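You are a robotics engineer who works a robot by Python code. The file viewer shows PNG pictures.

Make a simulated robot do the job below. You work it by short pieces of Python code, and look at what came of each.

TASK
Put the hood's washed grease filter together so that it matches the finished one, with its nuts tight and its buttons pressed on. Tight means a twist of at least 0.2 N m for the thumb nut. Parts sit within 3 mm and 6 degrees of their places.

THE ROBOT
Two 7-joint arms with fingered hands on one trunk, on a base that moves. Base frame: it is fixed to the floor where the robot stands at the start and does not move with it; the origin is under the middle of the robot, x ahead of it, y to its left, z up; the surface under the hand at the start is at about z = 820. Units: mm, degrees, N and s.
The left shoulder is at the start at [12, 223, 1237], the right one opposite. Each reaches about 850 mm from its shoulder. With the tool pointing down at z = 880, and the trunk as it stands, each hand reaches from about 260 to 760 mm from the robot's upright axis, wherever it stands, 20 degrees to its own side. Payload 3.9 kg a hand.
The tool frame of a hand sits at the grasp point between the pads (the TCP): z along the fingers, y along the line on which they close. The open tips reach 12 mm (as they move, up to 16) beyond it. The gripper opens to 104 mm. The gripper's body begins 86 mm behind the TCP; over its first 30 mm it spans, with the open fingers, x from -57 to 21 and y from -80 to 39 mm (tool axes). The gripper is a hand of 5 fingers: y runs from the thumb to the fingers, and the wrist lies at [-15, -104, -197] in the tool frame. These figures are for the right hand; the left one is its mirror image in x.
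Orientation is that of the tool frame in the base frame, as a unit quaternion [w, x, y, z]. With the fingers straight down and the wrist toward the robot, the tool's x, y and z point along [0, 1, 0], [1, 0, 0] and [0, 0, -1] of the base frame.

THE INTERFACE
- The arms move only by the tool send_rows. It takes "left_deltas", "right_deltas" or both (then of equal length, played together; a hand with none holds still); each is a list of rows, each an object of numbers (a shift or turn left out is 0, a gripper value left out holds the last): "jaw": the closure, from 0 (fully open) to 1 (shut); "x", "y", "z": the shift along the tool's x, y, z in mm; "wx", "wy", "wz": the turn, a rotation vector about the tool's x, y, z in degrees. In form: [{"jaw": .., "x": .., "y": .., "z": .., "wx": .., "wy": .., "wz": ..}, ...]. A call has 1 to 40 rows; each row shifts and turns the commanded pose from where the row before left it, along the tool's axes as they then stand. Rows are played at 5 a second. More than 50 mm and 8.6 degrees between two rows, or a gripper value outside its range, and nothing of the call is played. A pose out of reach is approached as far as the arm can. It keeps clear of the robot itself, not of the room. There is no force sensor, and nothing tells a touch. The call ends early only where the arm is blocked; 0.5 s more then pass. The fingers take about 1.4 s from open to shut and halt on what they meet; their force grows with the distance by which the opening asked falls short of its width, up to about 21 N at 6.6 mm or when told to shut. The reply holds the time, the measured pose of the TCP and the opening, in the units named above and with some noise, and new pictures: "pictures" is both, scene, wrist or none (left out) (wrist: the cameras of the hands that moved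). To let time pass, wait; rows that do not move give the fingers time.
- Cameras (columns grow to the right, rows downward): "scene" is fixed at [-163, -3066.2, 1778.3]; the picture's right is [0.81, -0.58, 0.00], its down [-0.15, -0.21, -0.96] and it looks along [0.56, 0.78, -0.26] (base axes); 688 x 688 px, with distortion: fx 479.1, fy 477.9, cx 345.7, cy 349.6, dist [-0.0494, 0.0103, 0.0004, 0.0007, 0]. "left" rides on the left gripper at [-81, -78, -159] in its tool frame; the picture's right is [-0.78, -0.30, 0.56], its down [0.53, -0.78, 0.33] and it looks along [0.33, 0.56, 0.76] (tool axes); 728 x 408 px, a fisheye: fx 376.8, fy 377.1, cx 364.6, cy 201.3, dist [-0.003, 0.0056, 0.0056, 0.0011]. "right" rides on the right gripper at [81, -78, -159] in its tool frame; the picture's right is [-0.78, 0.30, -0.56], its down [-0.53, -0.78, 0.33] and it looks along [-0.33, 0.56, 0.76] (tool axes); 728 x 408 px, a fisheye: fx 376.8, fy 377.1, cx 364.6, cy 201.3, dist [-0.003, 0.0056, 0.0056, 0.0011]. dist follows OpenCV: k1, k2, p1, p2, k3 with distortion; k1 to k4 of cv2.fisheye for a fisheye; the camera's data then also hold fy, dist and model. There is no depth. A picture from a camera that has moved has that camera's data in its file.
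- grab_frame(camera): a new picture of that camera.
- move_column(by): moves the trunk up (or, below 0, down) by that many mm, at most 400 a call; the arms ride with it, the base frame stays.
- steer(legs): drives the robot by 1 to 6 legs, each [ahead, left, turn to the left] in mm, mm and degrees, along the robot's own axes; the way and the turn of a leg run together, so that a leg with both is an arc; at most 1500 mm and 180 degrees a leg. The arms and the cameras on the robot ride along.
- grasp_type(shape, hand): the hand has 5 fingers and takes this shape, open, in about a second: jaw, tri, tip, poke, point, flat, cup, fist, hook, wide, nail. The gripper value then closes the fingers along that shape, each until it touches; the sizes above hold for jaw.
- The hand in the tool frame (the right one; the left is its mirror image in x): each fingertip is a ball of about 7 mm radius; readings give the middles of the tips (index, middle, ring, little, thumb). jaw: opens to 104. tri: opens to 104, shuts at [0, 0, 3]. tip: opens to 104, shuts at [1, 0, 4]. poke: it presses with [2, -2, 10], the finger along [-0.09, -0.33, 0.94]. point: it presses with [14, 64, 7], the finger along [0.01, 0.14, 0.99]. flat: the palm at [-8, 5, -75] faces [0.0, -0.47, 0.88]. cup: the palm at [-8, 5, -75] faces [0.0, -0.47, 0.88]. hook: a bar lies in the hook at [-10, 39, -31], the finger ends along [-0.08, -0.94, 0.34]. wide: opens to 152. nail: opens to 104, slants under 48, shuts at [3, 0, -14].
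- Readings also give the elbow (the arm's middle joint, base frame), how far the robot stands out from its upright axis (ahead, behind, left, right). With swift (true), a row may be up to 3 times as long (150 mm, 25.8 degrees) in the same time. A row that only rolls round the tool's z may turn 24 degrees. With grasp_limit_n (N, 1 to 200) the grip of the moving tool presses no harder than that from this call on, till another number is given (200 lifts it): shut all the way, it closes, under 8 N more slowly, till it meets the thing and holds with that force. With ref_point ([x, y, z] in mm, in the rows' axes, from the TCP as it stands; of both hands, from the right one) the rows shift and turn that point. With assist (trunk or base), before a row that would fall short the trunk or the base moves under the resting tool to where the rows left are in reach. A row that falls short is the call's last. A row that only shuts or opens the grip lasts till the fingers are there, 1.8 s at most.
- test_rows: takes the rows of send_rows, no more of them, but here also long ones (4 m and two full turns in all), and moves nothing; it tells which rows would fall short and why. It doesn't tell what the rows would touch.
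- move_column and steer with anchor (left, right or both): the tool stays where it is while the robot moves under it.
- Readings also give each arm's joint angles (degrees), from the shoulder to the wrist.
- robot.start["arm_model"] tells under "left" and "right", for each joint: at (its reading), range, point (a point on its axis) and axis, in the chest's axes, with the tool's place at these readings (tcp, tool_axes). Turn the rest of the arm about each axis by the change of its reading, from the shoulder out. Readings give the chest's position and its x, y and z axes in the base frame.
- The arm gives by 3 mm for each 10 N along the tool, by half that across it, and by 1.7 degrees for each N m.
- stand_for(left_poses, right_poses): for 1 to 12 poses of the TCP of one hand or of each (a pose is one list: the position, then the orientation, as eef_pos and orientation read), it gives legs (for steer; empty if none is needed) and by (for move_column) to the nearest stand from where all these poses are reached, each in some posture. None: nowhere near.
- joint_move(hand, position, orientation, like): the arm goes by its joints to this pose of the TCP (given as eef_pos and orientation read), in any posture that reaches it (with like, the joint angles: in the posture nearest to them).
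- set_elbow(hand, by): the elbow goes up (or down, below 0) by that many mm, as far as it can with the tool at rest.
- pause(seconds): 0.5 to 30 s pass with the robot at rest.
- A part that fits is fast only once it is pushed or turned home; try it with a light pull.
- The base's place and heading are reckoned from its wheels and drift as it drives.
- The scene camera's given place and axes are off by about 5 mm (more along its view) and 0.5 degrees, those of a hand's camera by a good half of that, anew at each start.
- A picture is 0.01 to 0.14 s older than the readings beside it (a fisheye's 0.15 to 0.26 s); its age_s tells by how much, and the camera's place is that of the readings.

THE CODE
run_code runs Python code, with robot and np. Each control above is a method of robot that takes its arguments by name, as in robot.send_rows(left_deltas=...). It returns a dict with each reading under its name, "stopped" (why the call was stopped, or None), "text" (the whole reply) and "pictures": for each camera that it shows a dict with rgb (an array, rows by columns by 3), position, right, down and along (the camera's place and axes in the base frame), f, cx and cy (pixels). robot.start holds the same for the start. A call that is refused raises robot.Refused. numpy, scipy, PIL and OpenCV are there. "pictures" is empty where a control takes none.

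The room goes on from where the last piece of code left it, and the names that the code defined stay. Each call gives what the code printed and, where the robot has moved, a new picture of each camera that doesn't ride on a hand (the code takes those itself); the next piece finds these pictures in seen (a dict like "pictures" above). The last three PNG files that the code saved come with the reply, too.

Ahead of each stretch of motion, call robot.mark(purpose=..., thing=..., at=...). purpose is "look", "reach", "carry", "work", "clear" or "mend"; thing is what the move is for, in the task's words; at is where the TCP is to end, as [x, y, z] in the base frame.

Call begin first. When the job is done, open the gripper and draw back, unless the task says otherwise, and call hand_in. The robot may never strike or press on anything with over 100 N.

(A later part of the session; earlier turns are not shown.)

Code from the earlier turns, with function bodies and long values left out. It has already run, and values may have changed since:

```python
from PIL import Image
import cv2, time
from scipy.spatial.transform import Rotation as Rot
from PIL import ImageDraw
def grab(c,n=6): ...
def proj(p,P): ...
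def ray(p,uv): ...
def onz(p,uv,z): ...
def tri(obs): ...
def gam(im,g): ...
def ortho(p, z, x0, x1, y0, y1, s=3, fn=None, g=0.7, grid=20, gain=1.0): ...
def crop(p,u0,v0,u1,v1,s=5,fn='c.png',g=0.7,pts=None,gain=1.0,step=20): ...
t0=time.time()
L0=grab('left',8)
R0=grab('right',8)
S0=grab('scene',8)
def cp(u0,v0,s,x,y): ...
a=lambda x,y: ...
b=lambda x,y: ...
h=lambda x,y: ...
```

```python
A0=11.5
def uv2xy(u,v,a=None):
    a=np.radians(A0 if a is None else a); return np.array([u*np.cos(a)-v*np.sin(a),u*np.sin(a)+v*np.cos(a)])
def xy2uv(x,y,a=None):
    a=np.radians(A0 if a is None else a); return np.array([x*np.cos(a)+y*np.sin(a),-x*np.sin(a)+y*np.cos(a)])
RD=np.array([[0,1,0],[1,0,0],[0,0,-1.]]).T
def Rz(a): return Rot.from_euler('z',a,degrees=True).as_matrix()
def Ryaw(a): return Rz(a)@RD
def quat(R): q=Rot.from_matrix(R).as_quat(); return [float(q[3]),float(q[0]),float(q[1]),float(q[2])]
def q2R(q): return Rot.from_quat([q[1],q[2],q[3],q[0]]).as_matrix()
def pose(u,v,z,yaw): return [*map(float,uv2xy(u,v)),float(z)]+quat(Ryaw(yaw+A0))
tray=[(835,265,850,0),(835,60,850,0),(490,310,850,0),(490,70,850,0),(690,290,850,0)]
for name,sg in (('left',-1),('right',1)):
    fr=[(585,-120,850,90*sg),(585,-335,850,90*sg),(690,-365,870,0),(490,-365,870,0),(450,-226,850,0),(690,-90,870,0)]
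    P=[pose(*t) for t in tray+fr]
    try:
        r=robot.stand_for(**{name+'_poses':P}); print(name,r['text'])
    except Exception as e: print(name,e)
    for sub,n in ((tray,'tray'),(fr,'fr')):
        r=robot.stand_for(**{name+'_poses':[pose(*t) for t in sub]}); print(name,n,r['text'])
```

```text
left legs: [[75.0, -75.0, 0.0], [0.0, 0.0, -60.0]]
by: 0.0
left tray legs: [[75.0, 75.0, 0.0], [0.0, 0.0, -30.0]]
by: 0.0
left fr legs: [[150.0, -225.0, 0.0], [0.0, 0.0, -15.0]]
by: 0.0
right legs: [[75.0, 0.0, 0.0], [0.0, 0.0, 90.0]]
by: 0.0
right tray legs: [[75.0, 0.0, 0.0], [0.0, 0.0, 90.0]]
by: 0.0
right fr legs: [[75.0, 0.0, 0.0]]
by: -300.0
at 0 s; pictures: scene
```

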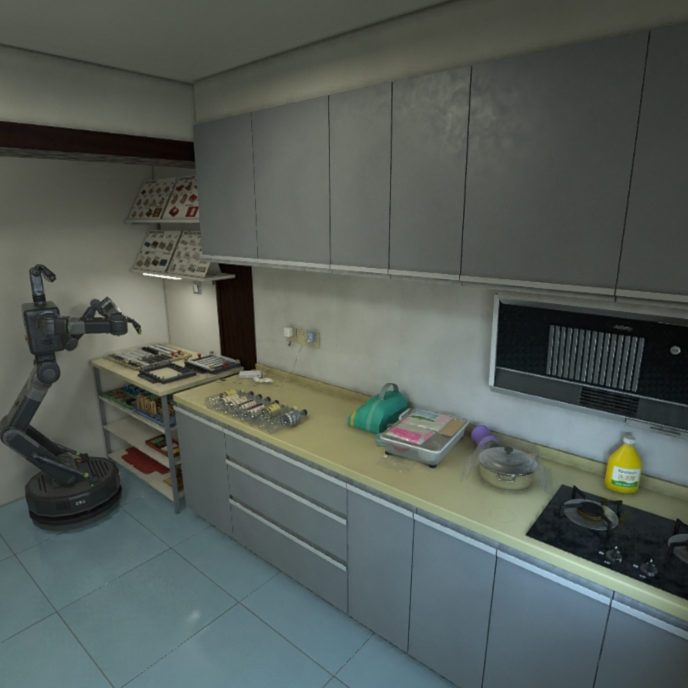

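```python
AM=robot.start['arm_model']
def rodr(ax,a):
    K=np.array([[0,-ax[2],ax[1]],[ax[2],0,-ax[0]],[-ax[1],ax[0],0]]); return np.eye(3)+np.sin(a)*K+(1-np.cos(a))*K@K
class Arm:
    def __init__(s,h):
        m=AM[h]; s.at=np.array(m['at']); s.rng=np.array(m['range']); s.pt=np.array(m['point']); s.ax=np.array(m['axis']); s.ax/=np.linalg.norm(s.ax,axis=1)[:,None]
        s.tcp=np.array(m['tcp']); U,S,Vt=np.linalg.svd(np.array(m['tool_axes']).T); s.R=U@Vt
    def fk(s,q):
        R=np.eye(3); t=np.zeros(3); P=[];A=[]
        for i in range(7):
            P.append(R@s.pt[i]+t); A.append(R@s.ax[i])
            Ri=rodr(s.ax[i],np.radians(q[i]-s.at[i])); ti=s.pt[i]-Ri@s.pt[i]
            t=R@ti+t; R=R@Ri
        return R@s.tcp+t,R@s.R,np.array(P),np.array(A)
    def ik(s,p,R,q0,it=60,m=3):
        q=np.array(q0,float); lo=s.rng[:,0]+m; hi=s.rng[:,1]-m; mid=(lo+hi)/2
        for k in range(it):
            t,Rc,P,A=s.fk(q)
            e=np.r_[p-t,Rot.from_matrix(R@Rc.T).as_rotvec()*200]
            if np.linalg.norm(e)<0.3: return q,True
            J=np.vstack([np.cross(A,t-P).T,A.T*200])
            w=np.ones(7)
            for rep in range(3):
                Jw=J*w; dq=w*(Jw.T@np.linalg.solve(Jw@Jw.T+100*np.eye(6),e))
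                bad=((q<=lo+1e-6)&(dq<0))|((q>=hi-1e-6)&(dq>0))
                if not bad.any(): break
                w[bad]=0
            dq=np.degrees(dq); dq*=min(1,20/np.abs(dq).max()); q=np.clip(q+dq,lo,hi)
        return q,False
ARM={h:Arm(h) for h in ('left','right')}
for h in ARM:
    t,R,P,A=ARM[h].fk(ARM[h].at); print(h,np.linalg.norm(P[3]-P[1]),np.linalg.norm(P[5]-P[3]),(P[5]-t)@R,A[6]@R)
SEED={'left':[ARM['left'].at,np.array([84.9,19.8,75.5,113.3,127.8,-102.5,96])],'right':[ARM['right'].at,np.array([23,33,-16,114,-37,104,0])]}
def reach(h,stand,u,v,z,yaw):
    su,sv,sh,by=stand
    Rb=Rz(sh); c=np.array([su,sv,0])+Rb@np.array([-26,4,1237+by])
    p=Rb.T@(np.array([u,v,z])-c); R=Rb.T@Ryaw(yaw)
    for q0 in SEED[h]:
        q,ok=ARM[h].ik(p,R,q0)
        if ok: return q
    return None
def yr(h,stand,u,v,z):
    return ''.join('#' if reach(h,stand,u,v,z,y) is not None else '.' for y in range(-135,136,15))
pts={'bar2':(835,265,850),'bar1':(787,265,850),'nutfar':(835,60,850),'nutnear':(488,195,850),'L near':(490,320,850),'R near':(490,70,850),'R far':(735,70,850),'trough':(735,315,850),'slotL':(585,-120,850),'slotR':(585,-335,850),'stFL':(690,-95,870),'stFR':(690,-360,870),'stNL':(490,-95,870),'stNR':(490,-360,870),'barF':(690,-226,860),'seat':(450,-226,840)}
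for stand in [(50,-60,0,-100),(50,-60,-30,-100)]:
    print(stand)
    for k,p in pts.items(): print('%8s'%k,yr('left',stand,*p),yr('right',stand,*p))
```

```text
left 328.2057433988625 303.0703548683045 [  14.99521739 -104.40582612 -197.2298581 ] [-5.79479781e-06 -6.01790898e-01 -7.98653689e-01]
right 328.22994988270034 303.04337973300125 [ -15.07323733 -104.38910931 -197.23245517] [2.40774842e-05 6.01774480e-01 7.98666059e-01]
(50, -60, 0, -100)
    bar2 ................... ...................
    bar1 ................... ...................
code6:29: RuntimeWarning: divide by zero encountered in scalar divide
  dq=np.degrees(dq); dq*=min(1,20/np.abs(dq).max()); q=np.clip(q+dq,lo,hi)
  nutfar ................... ...................
 nutnear ###############.... ...........######..
  L near ################### ...................
  R near ###############...# ......#############
   R far ......#######...... ...................
  trough ........######..... ...................
   slotL .#############..... .##################
   slotR ................... ###########.#######
    stFL .....#######....... .....##########....
    stFR ................... ...#######..##.....
    stNL ###############...# ###################
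    stNR ................... ###################
    barF ................... ....#######.###....
    seat ############....... ###################
(50, -60, -30, -100)
    bar2 .......########.... ...................
    bar1 .....###########... ...................
  nutfar .....#########..... ...................
 nutnear #########....###### ...................
  L near ################### ...................
  R near ########...###..... ...................
   R far ..################. ...................
  trough ....##############. ...................
   slotL #############...... .......#######.....
   slotR .############...... ....##########.....
    stFL #################.. ...................
    stFR .....####.......... ...................
    stNL #############...### ......###########..
    stNR #############...... #################..
    barF ..###########...... ...................
    seat #############....## ###################
at 0 s; pictures: none, as the robot has not moved
```

```python
th=np.radians(np.arange(0,360,10))
pts_=[[r*np.cos(t),r*np.sin(t),z] for t in th for r,z in ((280,60),(280,230))]
pts_+=[[*uv2xy(372,v),z] for v in (-420,520) for z in (0,200,400,600,820)]
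crop(S0,0,250,260,560,4,'a.png',g=0.6,pts=pts_)
# table edges
for uvp in [(0,289),(100,323),(200,348),(300,371),(470,386),(473,330),(300,3),(345,30)]:
    print(uvp,xy2uv(*onz(R0,np.array(uvp,float),824)[:2]).round(0))
for uvp in [(405,0),(340,60),(280,125),(385,385),(398,407),(728,295),(615,407)]:
    print('L',uvp,xy2uv(*onz(L0,np.array(uvp,float),824)[:2]).round(0))
print('wall corner dir',[ray(L0,np.array(p,float)) for p in [(0,8),(230,138)]])
print(xy2uv(*tri([(L0,np.array([115,73.])),(S0,np.array([168.,330]))])[0][:2]))
d1=ray(L0,np.array([115,73.]));d2=ray(S0,np.array([168.,330]))
M=np.array([d1[:2],-d2[:2]]).T; t=np.linalg.solve(M,(S0['position']-L0['position'])[:2]); print('corner',xy2uv(*(L0['position']+t[0]*d1)[:2]))
crop(R0,0,280,260,408,5,'b.png',g=0.5,pts=pts_)
```

```text
(0, 289) [362. 161.]
(100, 323) [370.  45.]
(200, 348) [379. -66.]
(300, 371) [ 380. -187.]
(470, 386) [ 392. -488.]
(473, 330) [ 488. -485.]
(300, 3) [968. -37.]
(345, 30) [ 965. -138.]
L (405, 0) [958.  89.]
L (340, 60) [964. 241.]
L (280, 125) [961. 393.]
L (385, 385) [509. 441.]
L (398, 407) [480. 440.]
L (728, 295) [360. 126.]
L (615, 407) [357. 264.]
wall corner dir [array([0.81441906, 0.54142943, 0.20874812]), array([ 0.74234222,  0.49017448, -0.45678989])]
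[903.70669048 423.29086711]
corner [917.88104019 443.37179496]
at 0 s; pictures: a.png, b.png
```

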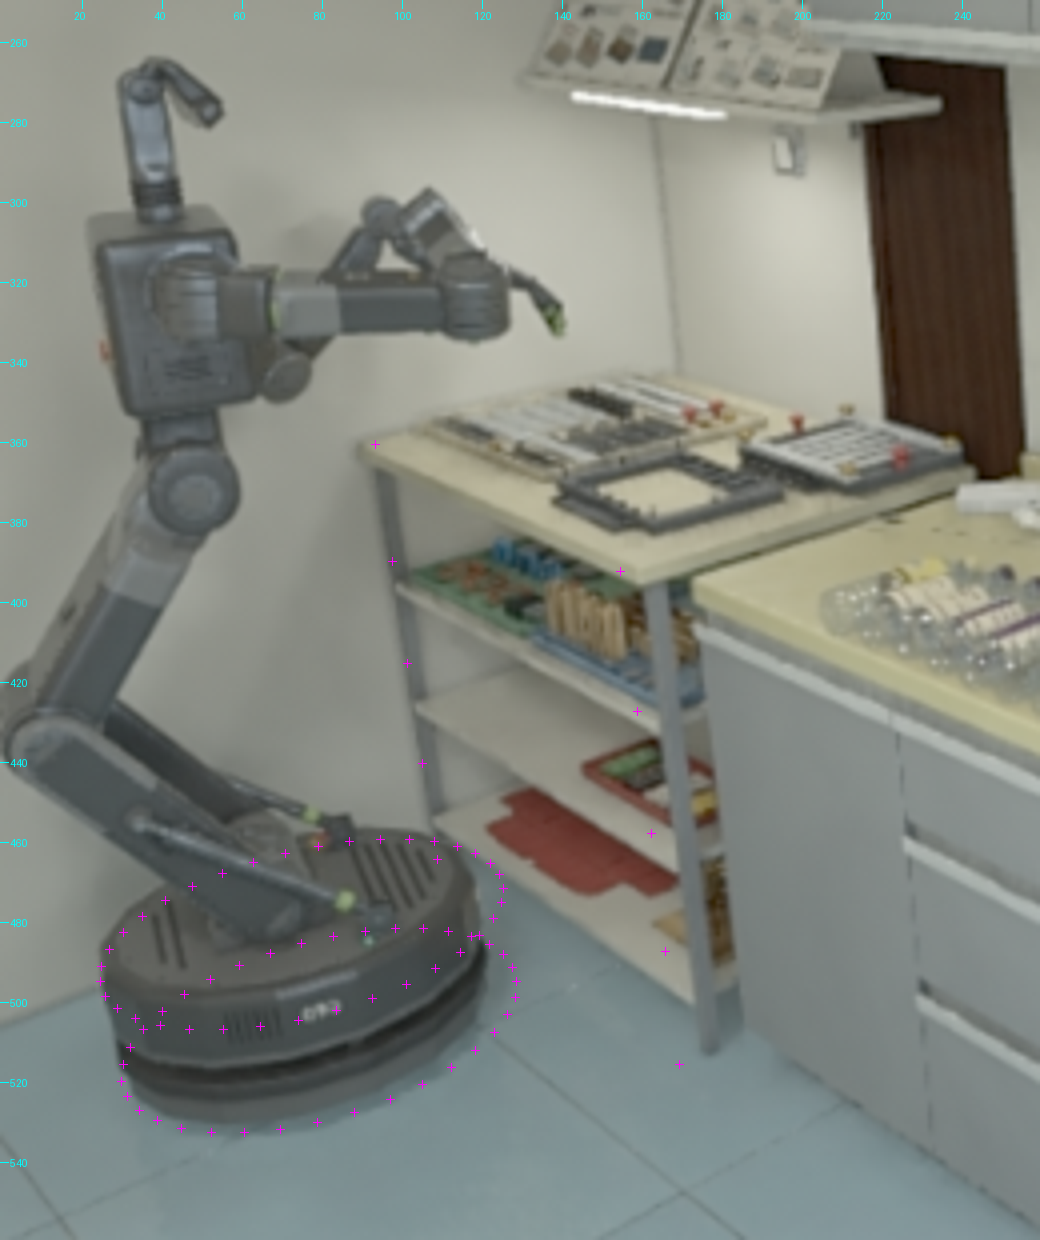

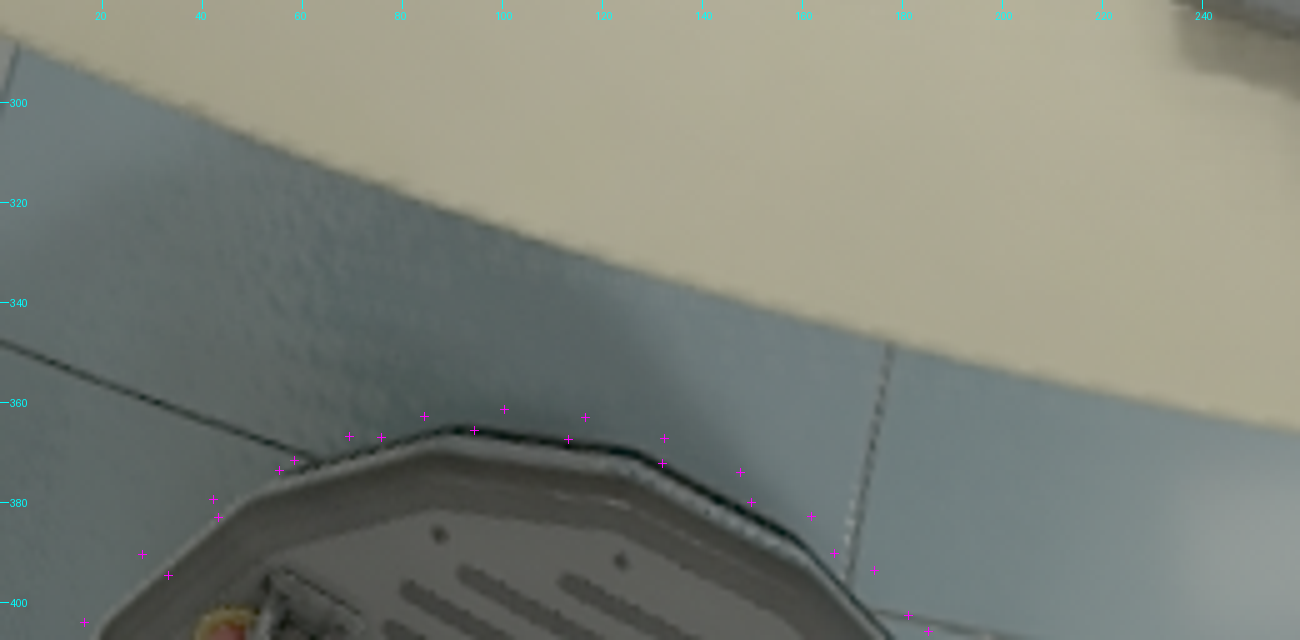

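```python
import warnings; warnings.simplefilter('ignore')
AT,AF=12.5,10.5
P_={'bar2':(762,420,850,AT),'bar1':(715,410,850,AT),'nutfar':(806,222,850,AT),'nutnear':(439,289,850,AT),'Lnear':(420,420,850,AT),'Rnear':(470,172,850,AT),'Rfar':(700,228,850,AT),'trough':(655,445,850,AT),
'slotL':(598,-15,850,AF-90),'slotR':(640,-225,850,AF-90),'barF':(712,-95,860,AF),'barN':(520,-130,860,AF),'seat':(480,-138,840,AF)}
ST={'FL':(688,35,875),'FR':(736,-232,875),'NL':(495,-5,875),'NR':(543,-270,875)}
def reachb(h,stand,x,y,z,yaw,m=6):
    sx,sy,sh,by=stand
    Rb=Rz(sh); c=np.array([sx,sy,0])+Rb@np.array([-26,4,1237+by])
    p=Rb.T@(np.array([x,y,z])-c); R=Rb.T@Ryaw(yaw)
    q,ok=ARM[h].ik(p,R,SEED[h][0],m=m)
    if not ok: q,ok=ARM[h].ik(p,R,SEED[h][1],m=m)
    return q if ok else None
for v in (-100,-160):
  for hd in (-25,-40,-55):
    for by in (-60,-160):
        stand=(*uv2xy(65,v,14),14+hd,by)
        qs={k:reachb('left',stand,*p) for k,p in P_.items()}
        bad=[k for k in qs if qs[k] is None]
        print(v,hd,by,'bad',bad,'min elbow',round(min(q[3] for q in qs.values() if q is not None)),' '.join(''.join('#' if reachb('left',stand,*ST[s],y) is not None else '.' for y in range(-160,81,20)) for s in ST))
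```

```text
-100 -25 -60 bad ['Rnear'] min elbow 45 ..########### .....####.... ############. .########.#..
-100 -25 -160 bad ['nutnear', 'Rnear'] min elbow 52 ..##########. .....####.... ############# .##########..
-100 -40 -60 bad ['nutnear', 'Rnear'] min elbow 61 ############# ....#######.. ######....#.. #########.#.#
-100 -40 -160 bad ['nutnear', 'Rnear'] min elbow 67 ############. ...########.. #####.....#.. ###########..
-100 -55 -60 bad ['nutnear', 'Rnear'] min elbow 68 ############# ..########### #####........ ###########..
-100 -55 -160 bad ['nutnear', 'Rnear', 'seat'] min elbow 73 ############# ..########### ####......... ###########..
-160 -25 -60 bad ['Rnear'] min elbow 34 .############ ....#######.. ############. #########.##.
-160 -25 -160 bad ['Rnear'] min elbow 43 .###########. ....#######.. #######...##. #############
-160 -40 -60 bad ['Rnear'] min elbow 52 ############# ...#########. ######....... #########.#..
-160 -40 -160 bad ['nutnear', 'Rnear', 'seat'] min elbow 58 ############# ..#########.. #####........ #############
-160 -55 -60 bad ['Rnear', 'barN', 'seat'] min elbow 57 ############# .############ #####........ ###########..
-160 -55 -160 bad ['Rnear', 'barN', 'seat'] min elbow 63 ############# ############. ####......... ############.
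at 0 s; pictures: none, as the robot has not moved
```

```python
def decomp3(axes,Rs):
    # Rs (N,3,3) = rot(a0,t0) rot(a1,t1) rot(a2,t2); returns (2,N,3) rad
    a0,a1,a2=axes
    d=np.einsum('i,nij,j->n',a0,Rs,a2)
    c0=(a0@a1)*(a1@a2); A=a0@a2-c0; B=a0@np.cross(a1,a2); r=np.hypot(A,B); ph=np.arctan2(B,A)
    ac=np.arccos(np.clip((d-c0)/r,-1,1)); out=[]
    def ang(ax,p,q):
        p=p-np.outer(p@ax,ax); q=q-np.outer(q@ax,ax); return np.arctan2(np.cross(p,q)@ax,(p*q).sum(1))
    for sg in (1,-1):
        t1=ph+sg*ac; R1=Rot.from_rotvec(np.outer(t1,a1)).as_matrix()
        t0=ang(a0,R1@a2,Rs@a2)
        t2=-ang(a2,np.transpose(R1,(0,2,1))@a0,np.transpose(Rs,(0,2,1))@a0)
        out.append(np.stack([t0,t1,t2],1))
    return np.array(out)
def allik(h,p,R,N=72):
    a=ARM[h]; S=a.pt[1];E=a.pt[3];W=a.pt[5]
    Rt=R@a.R.T; w=p+Rt@(W-a.tcp); D=np.linalg.norm(w-S)
    l1=np.linalg.norm(E-S);l2=np.linalg.norm(W-E)
    if D>l1+l2-1: return None
    ts=np.radians(np.linspace(a.rng[3,0],a.rng[3,1],60)-a.at[3]); Ds=np.linalg.norm(E+Rot.from_rotvec(np.outer(ts,a.ax[3])).apply(W-E)-S,axis=1)
    i0=np.argmax(Ds)
    if D<Ds[-1] or D>Ds[i0]: return None
    t=np.interp(-D,-Ds[i0:],ts[i0:]); R4=rodr(a.ax[3],t); W4=E+R4@(W-E)-S
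    n=(w-S)/D; m=W4/np.linalg.norm(W4); c=np.cross(m,n); R0_=rodr(c/np.linalg.norm(c),np.arctan2(np.linalg.norm(c),m@n))
    Rs=Rot.from_rotvec(np.outer(np.linspace(0,2*np.pi,N,endpoint=False),n)).as_matrix()@R0_
    el=S+Rs@(E-S)
    q1=decomp3(a.ax[:3],Rs); q2=decomp3(a.ax[4:],np.transpose(Rs@R4,(0,2,1))@Rt)
    Q=[];EL=[]
    for i in (0,1):
        for j in (0,1):
            q=np.degrees(np.c_[q1[i],np.full(N,t),q2[j]])+a.at; q=(q+180)%360-180; Q.append(q);EL.append(el)
    Q=np.vstack(Q);EL=np.vstack(EL); mg=np.minimum(Q-a.rng[:,0],a.rng[:,1]-Q).min(1)
    return Q,EL,mg
def marg(h,stand,x,y,z,yaw,ret=False,sg=None):
    sx,sy,sh,by=stand
    Rb=Rz(sh); c=np.array([sx,sy,0])+Rb@np.array([-26,4,1237+by])
    r=allik(h,Rb.T@(np.array([x,y,z])-c),Rb.T@Ryaw(yaw))
    if r is None: return -99 if not ret else None
    Q,EL,mg=r
    sg=(-1 if h=='left' else 1) if sg is None else sg
    mg=np.where((Q[:,5]*sg>0)&(Q[:,1]<100),mg,-98)
    i=np.argmax(mg)
    if ret: return Q[i].round(0),(c+Rb@EL[i]).round(0),mg[i].round(0)
    return mg[i]
print(marg('left',(0,0,0,0),440.9,401.6,1022,0,True))
ch=lambda m:'#' if m>10 else ('+' if m>3 else '.')
for v in (-100,-160,-220):
  for hd in (-15,-25,-35,-45):
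    for by in (30,-60):
        stand=(*uv2xy(65,v,14),14+hd,by)
        qs={k:min(marg('left',stand,*p),marg('left',stand,p[0],p[1],p[2]+60,p[3])) for k,p in P_.items()}
        print(v,hd,by,' '.join(''.join(ch(marg('left',stand,*ST[s],y)) for y in range(-160,81,20)) for s in ST),{k:int(m) for k,m in qs.items() if m<8})
```

```text
(array([ 17.,  61.,  -1., 114.,  55., -82.,  22.]), array([  79.,  511., 1091.]), np.float64(30.0))
-100 -15 30 ....######### ............. ############+ ...#####+.... {'bar2': -99, 'nutfar': -99, 'slotR': -99}
-100 -15 -60 ...########## ............. ############+ ..+######.... {'Rnear': 7}
-100 -25 30 ...########## ......##..... ############. ..########+.. {}
-100 -25 -60 ..########### .....####.... ###########+. .#########+.. {'nutnear': 3, 'Rnear': 0}
-100 -35 30 .############ .....#####... ###########+. ############. {'nutnear': 7, 'Rnear': 2}
-100 -35 -60 ############# ....######... ######++++#+. ############+ {'nutnear': -99, 'Rnear': -99}
-100 -45 30 ############# ....#######.. #######++##++ ############+ {'nutnear': 6, 'Rnear': -99}
-100 -45 -60 ############# ...#########. #####+....+.. ############+ {'nutnear': -99, 'Rnear': -99}
-160 -15 30 ....######### ......##+.... ############+ .+########+.. {'bar2': -99, 'nutfar': -99}
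-160 -15 -60 ...########## .....####.... ############+ .#########+.. {'bar2': -99, 'Rnear': 6}
-160 -25 30 ..########### .....#####... ############+ ###########++ {'bar2': -99}
-160 -25 -60 .############ ....#######.. #######+++##. ############+ {'Rnear': 0}
-160 -35 30 ############# ....#######.. ########+###+ ############+ {'Rnear': 3}
-160 -35 -60 ############# ...#########. #####++...++. ############+ {'nutnear': 6, 'Rnear': -99}
-160 -45 30 ############# ...#########. ######++++#++ ###########+. {'Rnear': 1}
-160 -45 -60 ############# ..########### #####+.....+. ###########+. {'nutnear': 6, 'Rnear': -99, 'barN': 6, 'seat': 3}
-220 -15 30 ...########## .....#####... ############+ ############+ {'bar2': -99, 'bar1': -99, 'nutfar': -99}
-220 -15 -60 ...########## ....#######.. ########+###+ ############+ {'bar2': -99}
-220 -25 30 ..########### ....#######.. ############+ ############+ {'bar2': -99}
-220 -25 -60 +############ ...#########. ######++..+#. ############+ {'bar2': -99, 'Rnear': 3, 'seat': 7}
-220 -35 30 ############# ...#########. #######+++##+ ###########+. {'bar2': -99, 'Rnear': 7}
-220 -35 -60 ############# ..########### #####+.....+. ###########+. {'Rnear': -99, 'barN': 4, 'seat': 0}
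-220 -45 30 ############# ..########### ######++..+++ ###########+. {'bar2': -99, 'Rnear': 6, 'barN': 5, 'seat': 3}
-220 -45 -60 ############# .############ #####+....... ###########.. {'Rnear': -99, 'barN': -99, 'seat': -99}
at 0 s; pictures: none, as the robot has not moved
```

```python
def emu(stand,x,y,z,yaw):
    sx,sy,sh,by=stand
    p=Rz(sh).T@np.array([x-sx,y-sy,z-by]); return [*map(float,p)]+quat(Ryaw(yaw-sh))
for v,hd,by in ((-150,-29,0),(-140,-29,0),(-150,-33,0)):
    stand=(*uv2xy(60,v,14),14+hd,by)
    qs={k:min(marg('left',stand,*p),marg('left',stand,p[0],p[1],p[2]+60,p[3])) for k,p in P_.items()}
    print(np.round(stand),' '.join(''.join(ch(marg('left',stand,*ST[s],y)) for y in range(-160,81,20)) for s in ST),{k:int(m) for k,m in qs.items() if m<12})
stand=(*uv2xy(60,-145,14),14-30,0)
for k,p in P_.items():
    r=robot.stand_for(left_poses=[emu(stand,*p)]); print(k,r['text'].replace('\n',' '))
```

```text
[  95. -131.  -15.    0.] ..########### ....######+.. ###########+. ############+ {'nutnear': 11, 'Rnear': 3}
[  92. -121.  -15.    0.] ..########### .....#####... ###########+. ############+ {'nutnear': 10, 'Rnear': 3}
[  95. -131.  -19.    0.] .############ ....#######.. #######++##+. ############+ {'nutnear': 10, 'Rnear': 1}
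bar2 legs: [[75.0, 75.0, 0.0]] by: -100.0
bar1 legs: [[75.0, 75.0, 0.0]] by: 0.0
nutfar legs: [] by: -200.0
nutnear legs: [] by: 0.0
Lnear legs: [] by: 0.0
Rnear legs: [] by: 0.0
Rfar legs: [] by: 0.0
trough legs: [[0.0, 75.0, 0.0]] by: 0.0
slotL legs: [] by: 0.0
slotR legs: [] by: -100.0
barF legs: [] by: 0.0
barN legs: [] by: 0.0
seat legs: [] by: 0.0
at 0 s; pictures: scene
```

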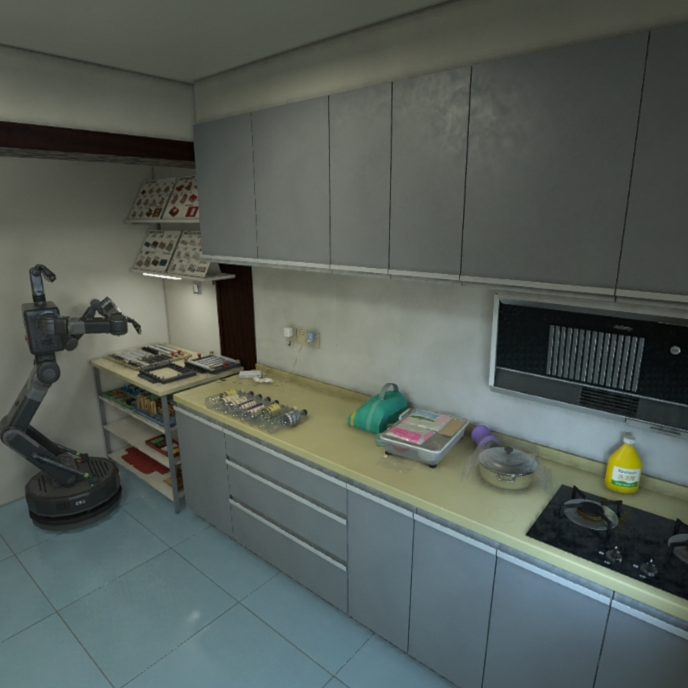

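```python
tx,ty=uv2xy(60,-145,14); th=-16.2
d=Rz(-(0.2+th/2))[:2,:2]@np.array([tx+1.5,ty+1.9])/np.sinc(np.radians(th/2)/np.pi)
print(d)
robot.mark(purpose='reach',thing='lower baffle',at=[630,145,1022])
r=robot.steer(legs=[[float(d[0]),float(d[1]),th]]); print(r['text'])
L1=grab('left',6); R1=grab('right',6)
def full(p,fn,g=0.65,pts=None): return crop(p,0,0,728,408,2,fn,g,pts,step=40)
full(L1,'a.png'); full(R1,'b.png')
```

```text
[ 111.34855389 -110.43635017]
t: 2.1
left_eef_pos: [632.6, 136.1, 1022.1]
left_orientation: [0.0, 0.8, 0.6, -0.002]
left_finger_gap: 103.6
left_shape: jaw
left_fingertips: [[-5.9, 58.1, 2.6], [11.2, 59.0, 4.0], [27.4, 59.5, 0.4], [43.1, 57.0, -18.3], [-0.4, -58.4, 1.5]]
left_joint angles: [23.0, 33.4, 16.1, 113.9, 36.9, -104.2, 0.7]
left_elbow: [337.8, 227.7, 997.1]
right_eef_pos: [511.8, -252.2, 1083.7]
right_orientation: [0.0, 0.8, 0.6, -0.001]
right_finger_gap: 103.9
right_shape: jaw
right_fingertips: [[6.2, 58.4, 3.1], [-11.4, 58.8, 3.6], [-28.4, 58.4, -0.1], [-42.3, 56.7, -19.9], [-0.4, -58.4, 2.1]]
right_joint angles: [84.9, 19.7, -75.6, 113.2, -127.8, 102.6, -96.0]
right_elbow: [319.5, -518.2, 1211.3]
trunk travel left (down, up): [-351.0, 40.0]
robot x, y, heading: [95.7, -127.7, -16.5]
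stands out: [517.0, 333.0, 480.0, 377.0]
chest position: [70.0, -117.3, 1237.6]
chest axes: [[0.9595, -0.2815, -0.0079], [0.2815, 0.9596, -0.0014], [0.008, -0.0009, 1.0]]
at 2 s; pictures: scene, a.png, b.png
```

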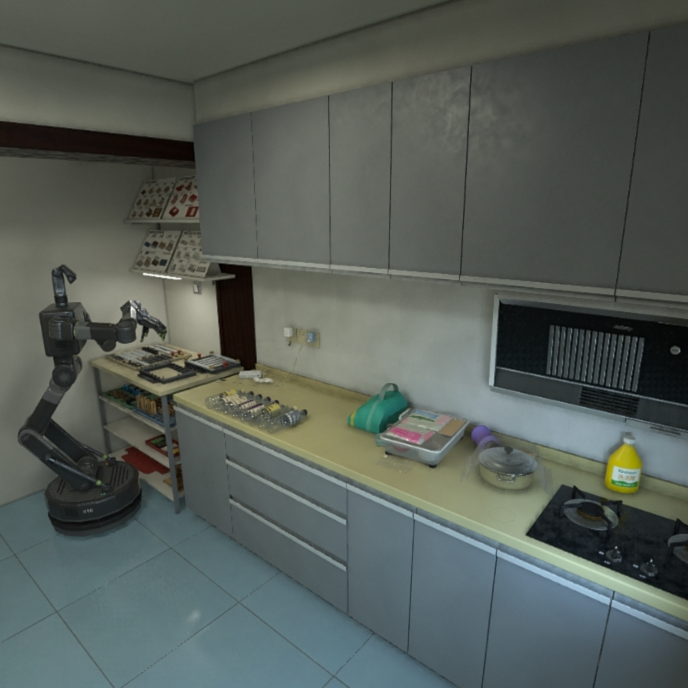

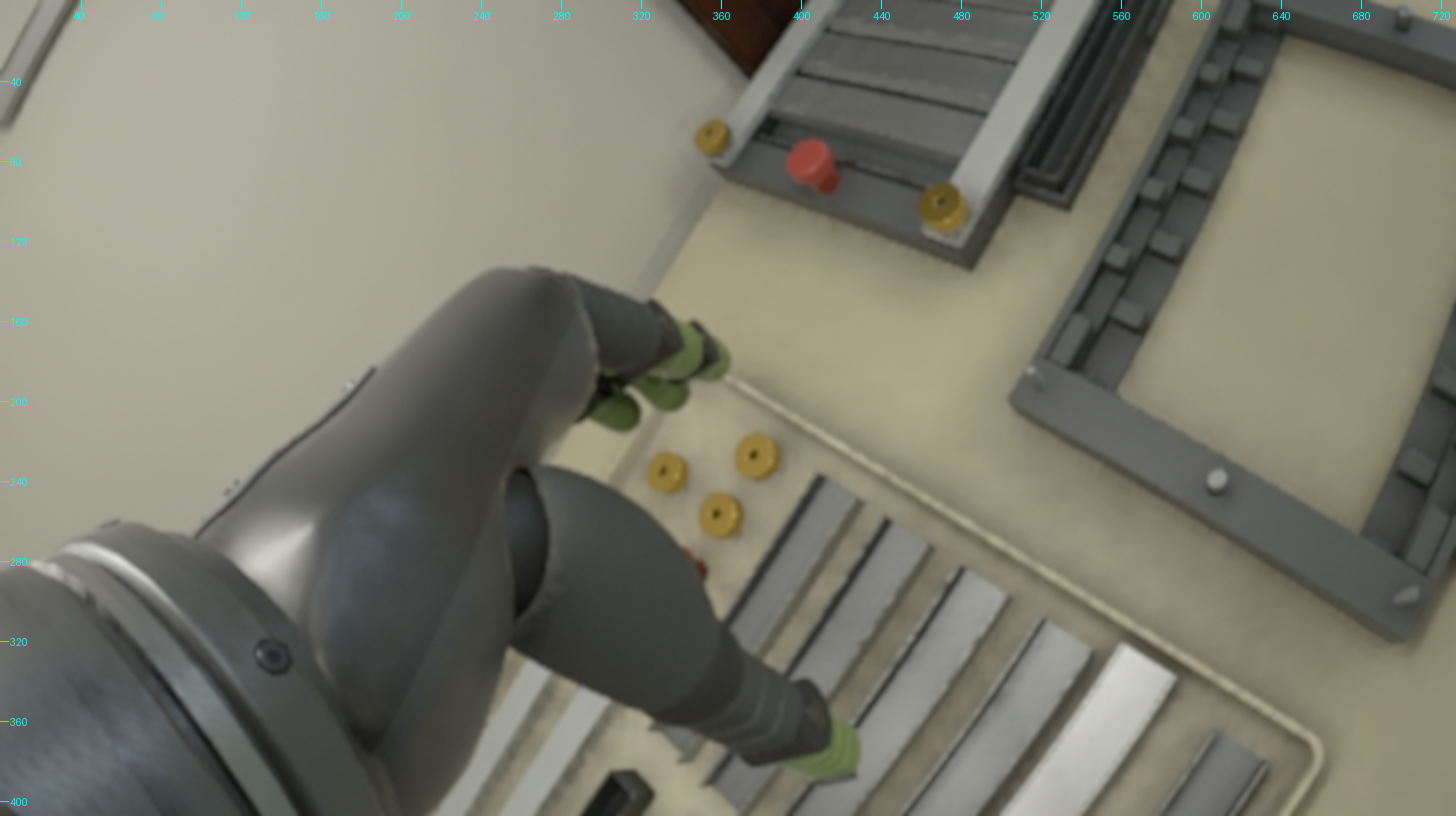

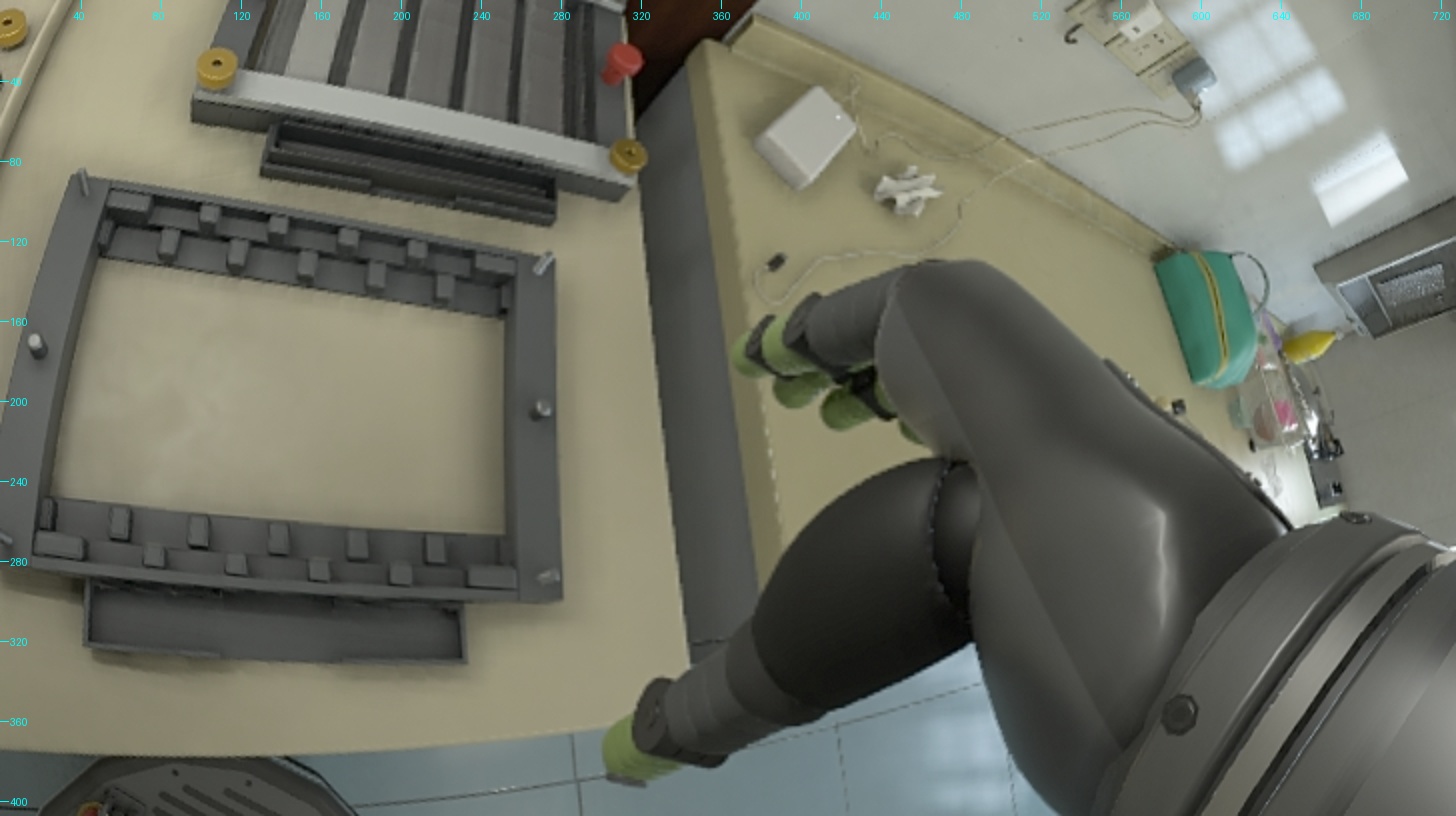

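```python
R1=grab('right',16)
crop(R1,0,70,160,220,8,'a.png',g=0.55,gain=1.2,step=10)
crop(R1,140,90,300,220,8,'b.png',g=0.55,gain=1.2,step=10)
crop(R1,0,230,300,345,5,'c.png',g=0.55,gain=1.2,step=10)
```

```text
at 2 s; pictures: a.png, b.png, c.png
```

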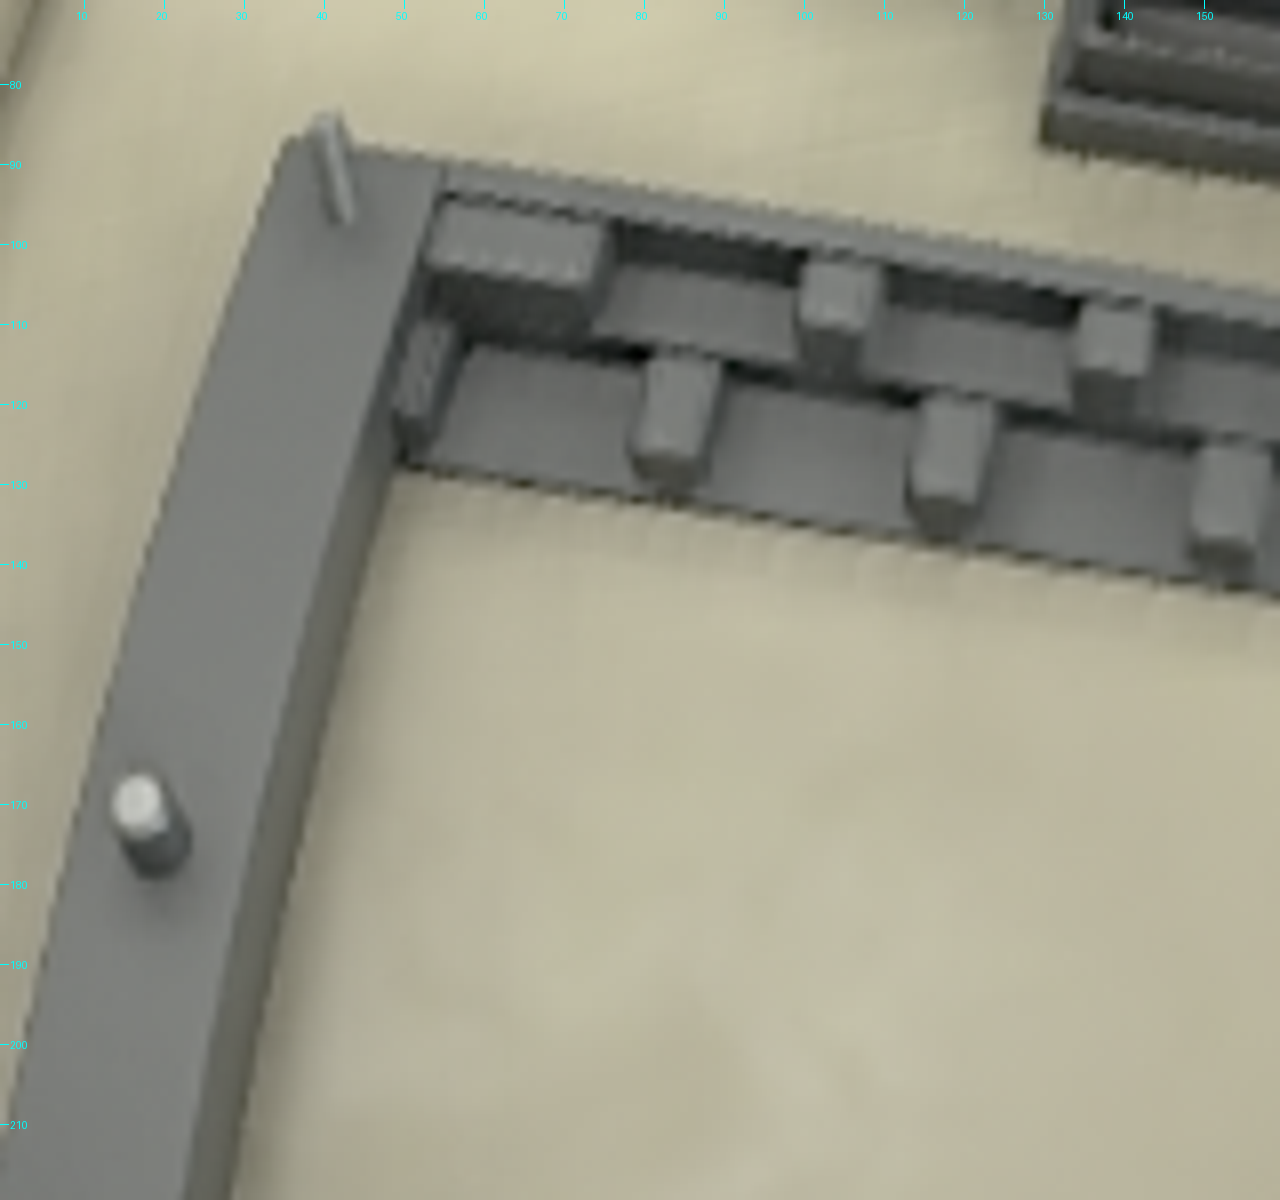

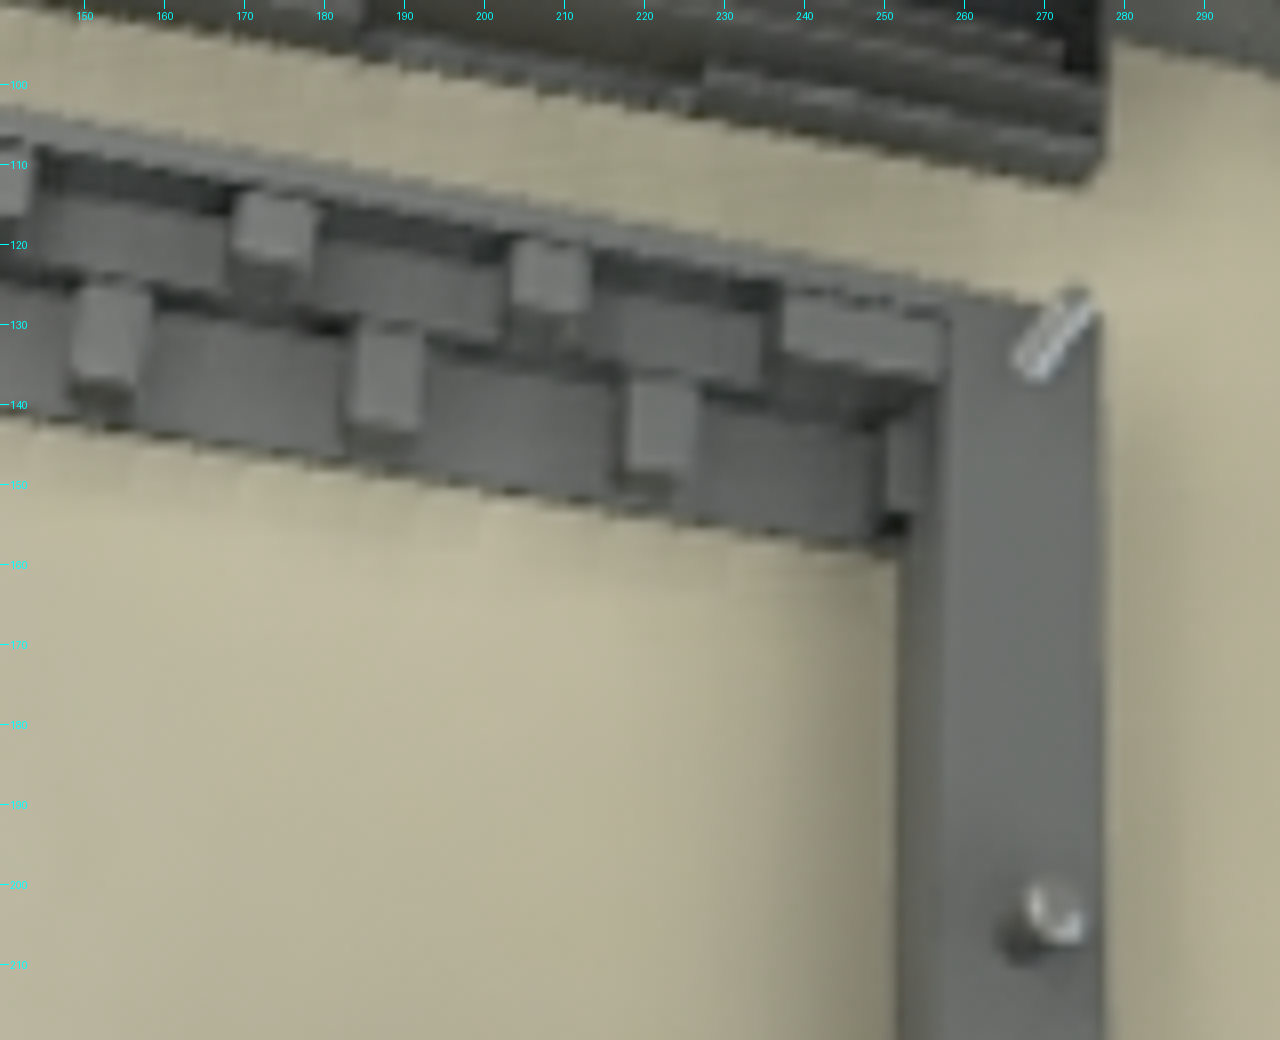

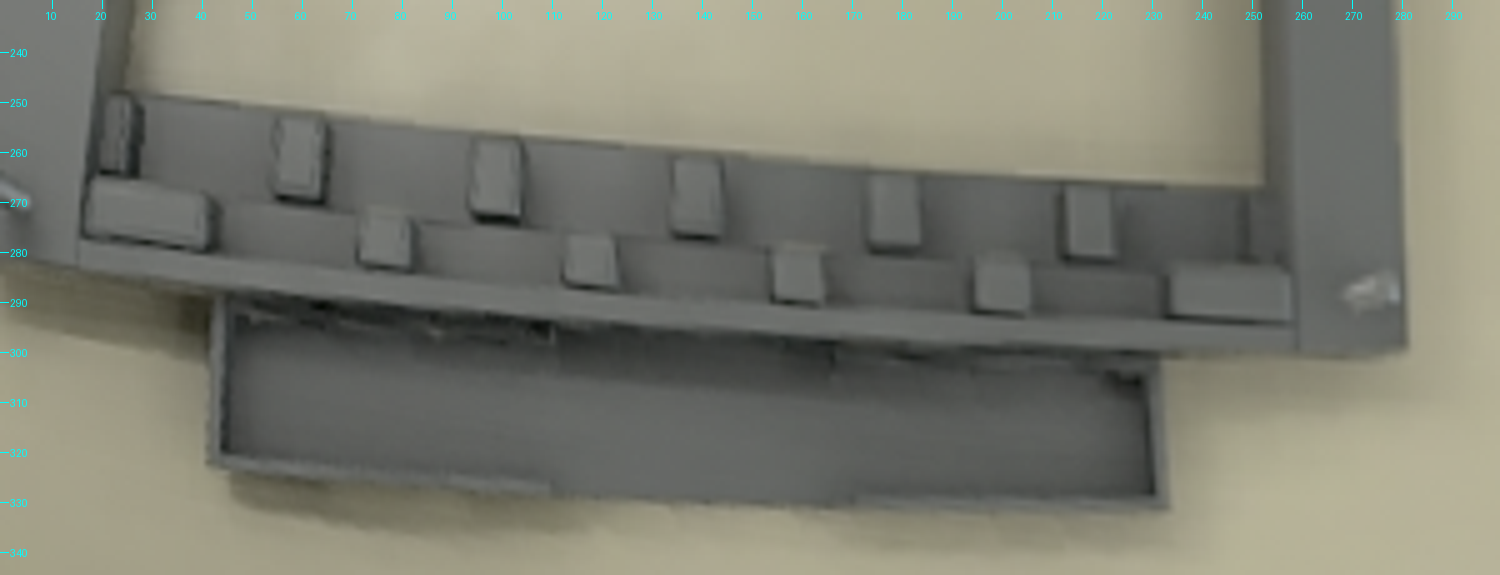

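```python
L1=grab('left',16)
crop(R1,85,0,335,125,6,'a.png',g=0.5,gain=1.2,step=10)
crop(L1,330,0,660,160,4.5,'b.png',g=0.55,gain=1.1,step=20)
crop(L1,490,130,728,330,6,'c.png',g=0.55,gain=1.1,step=10)
```

```text
at 2 s; pictures: a.png, b.png, c.png
```

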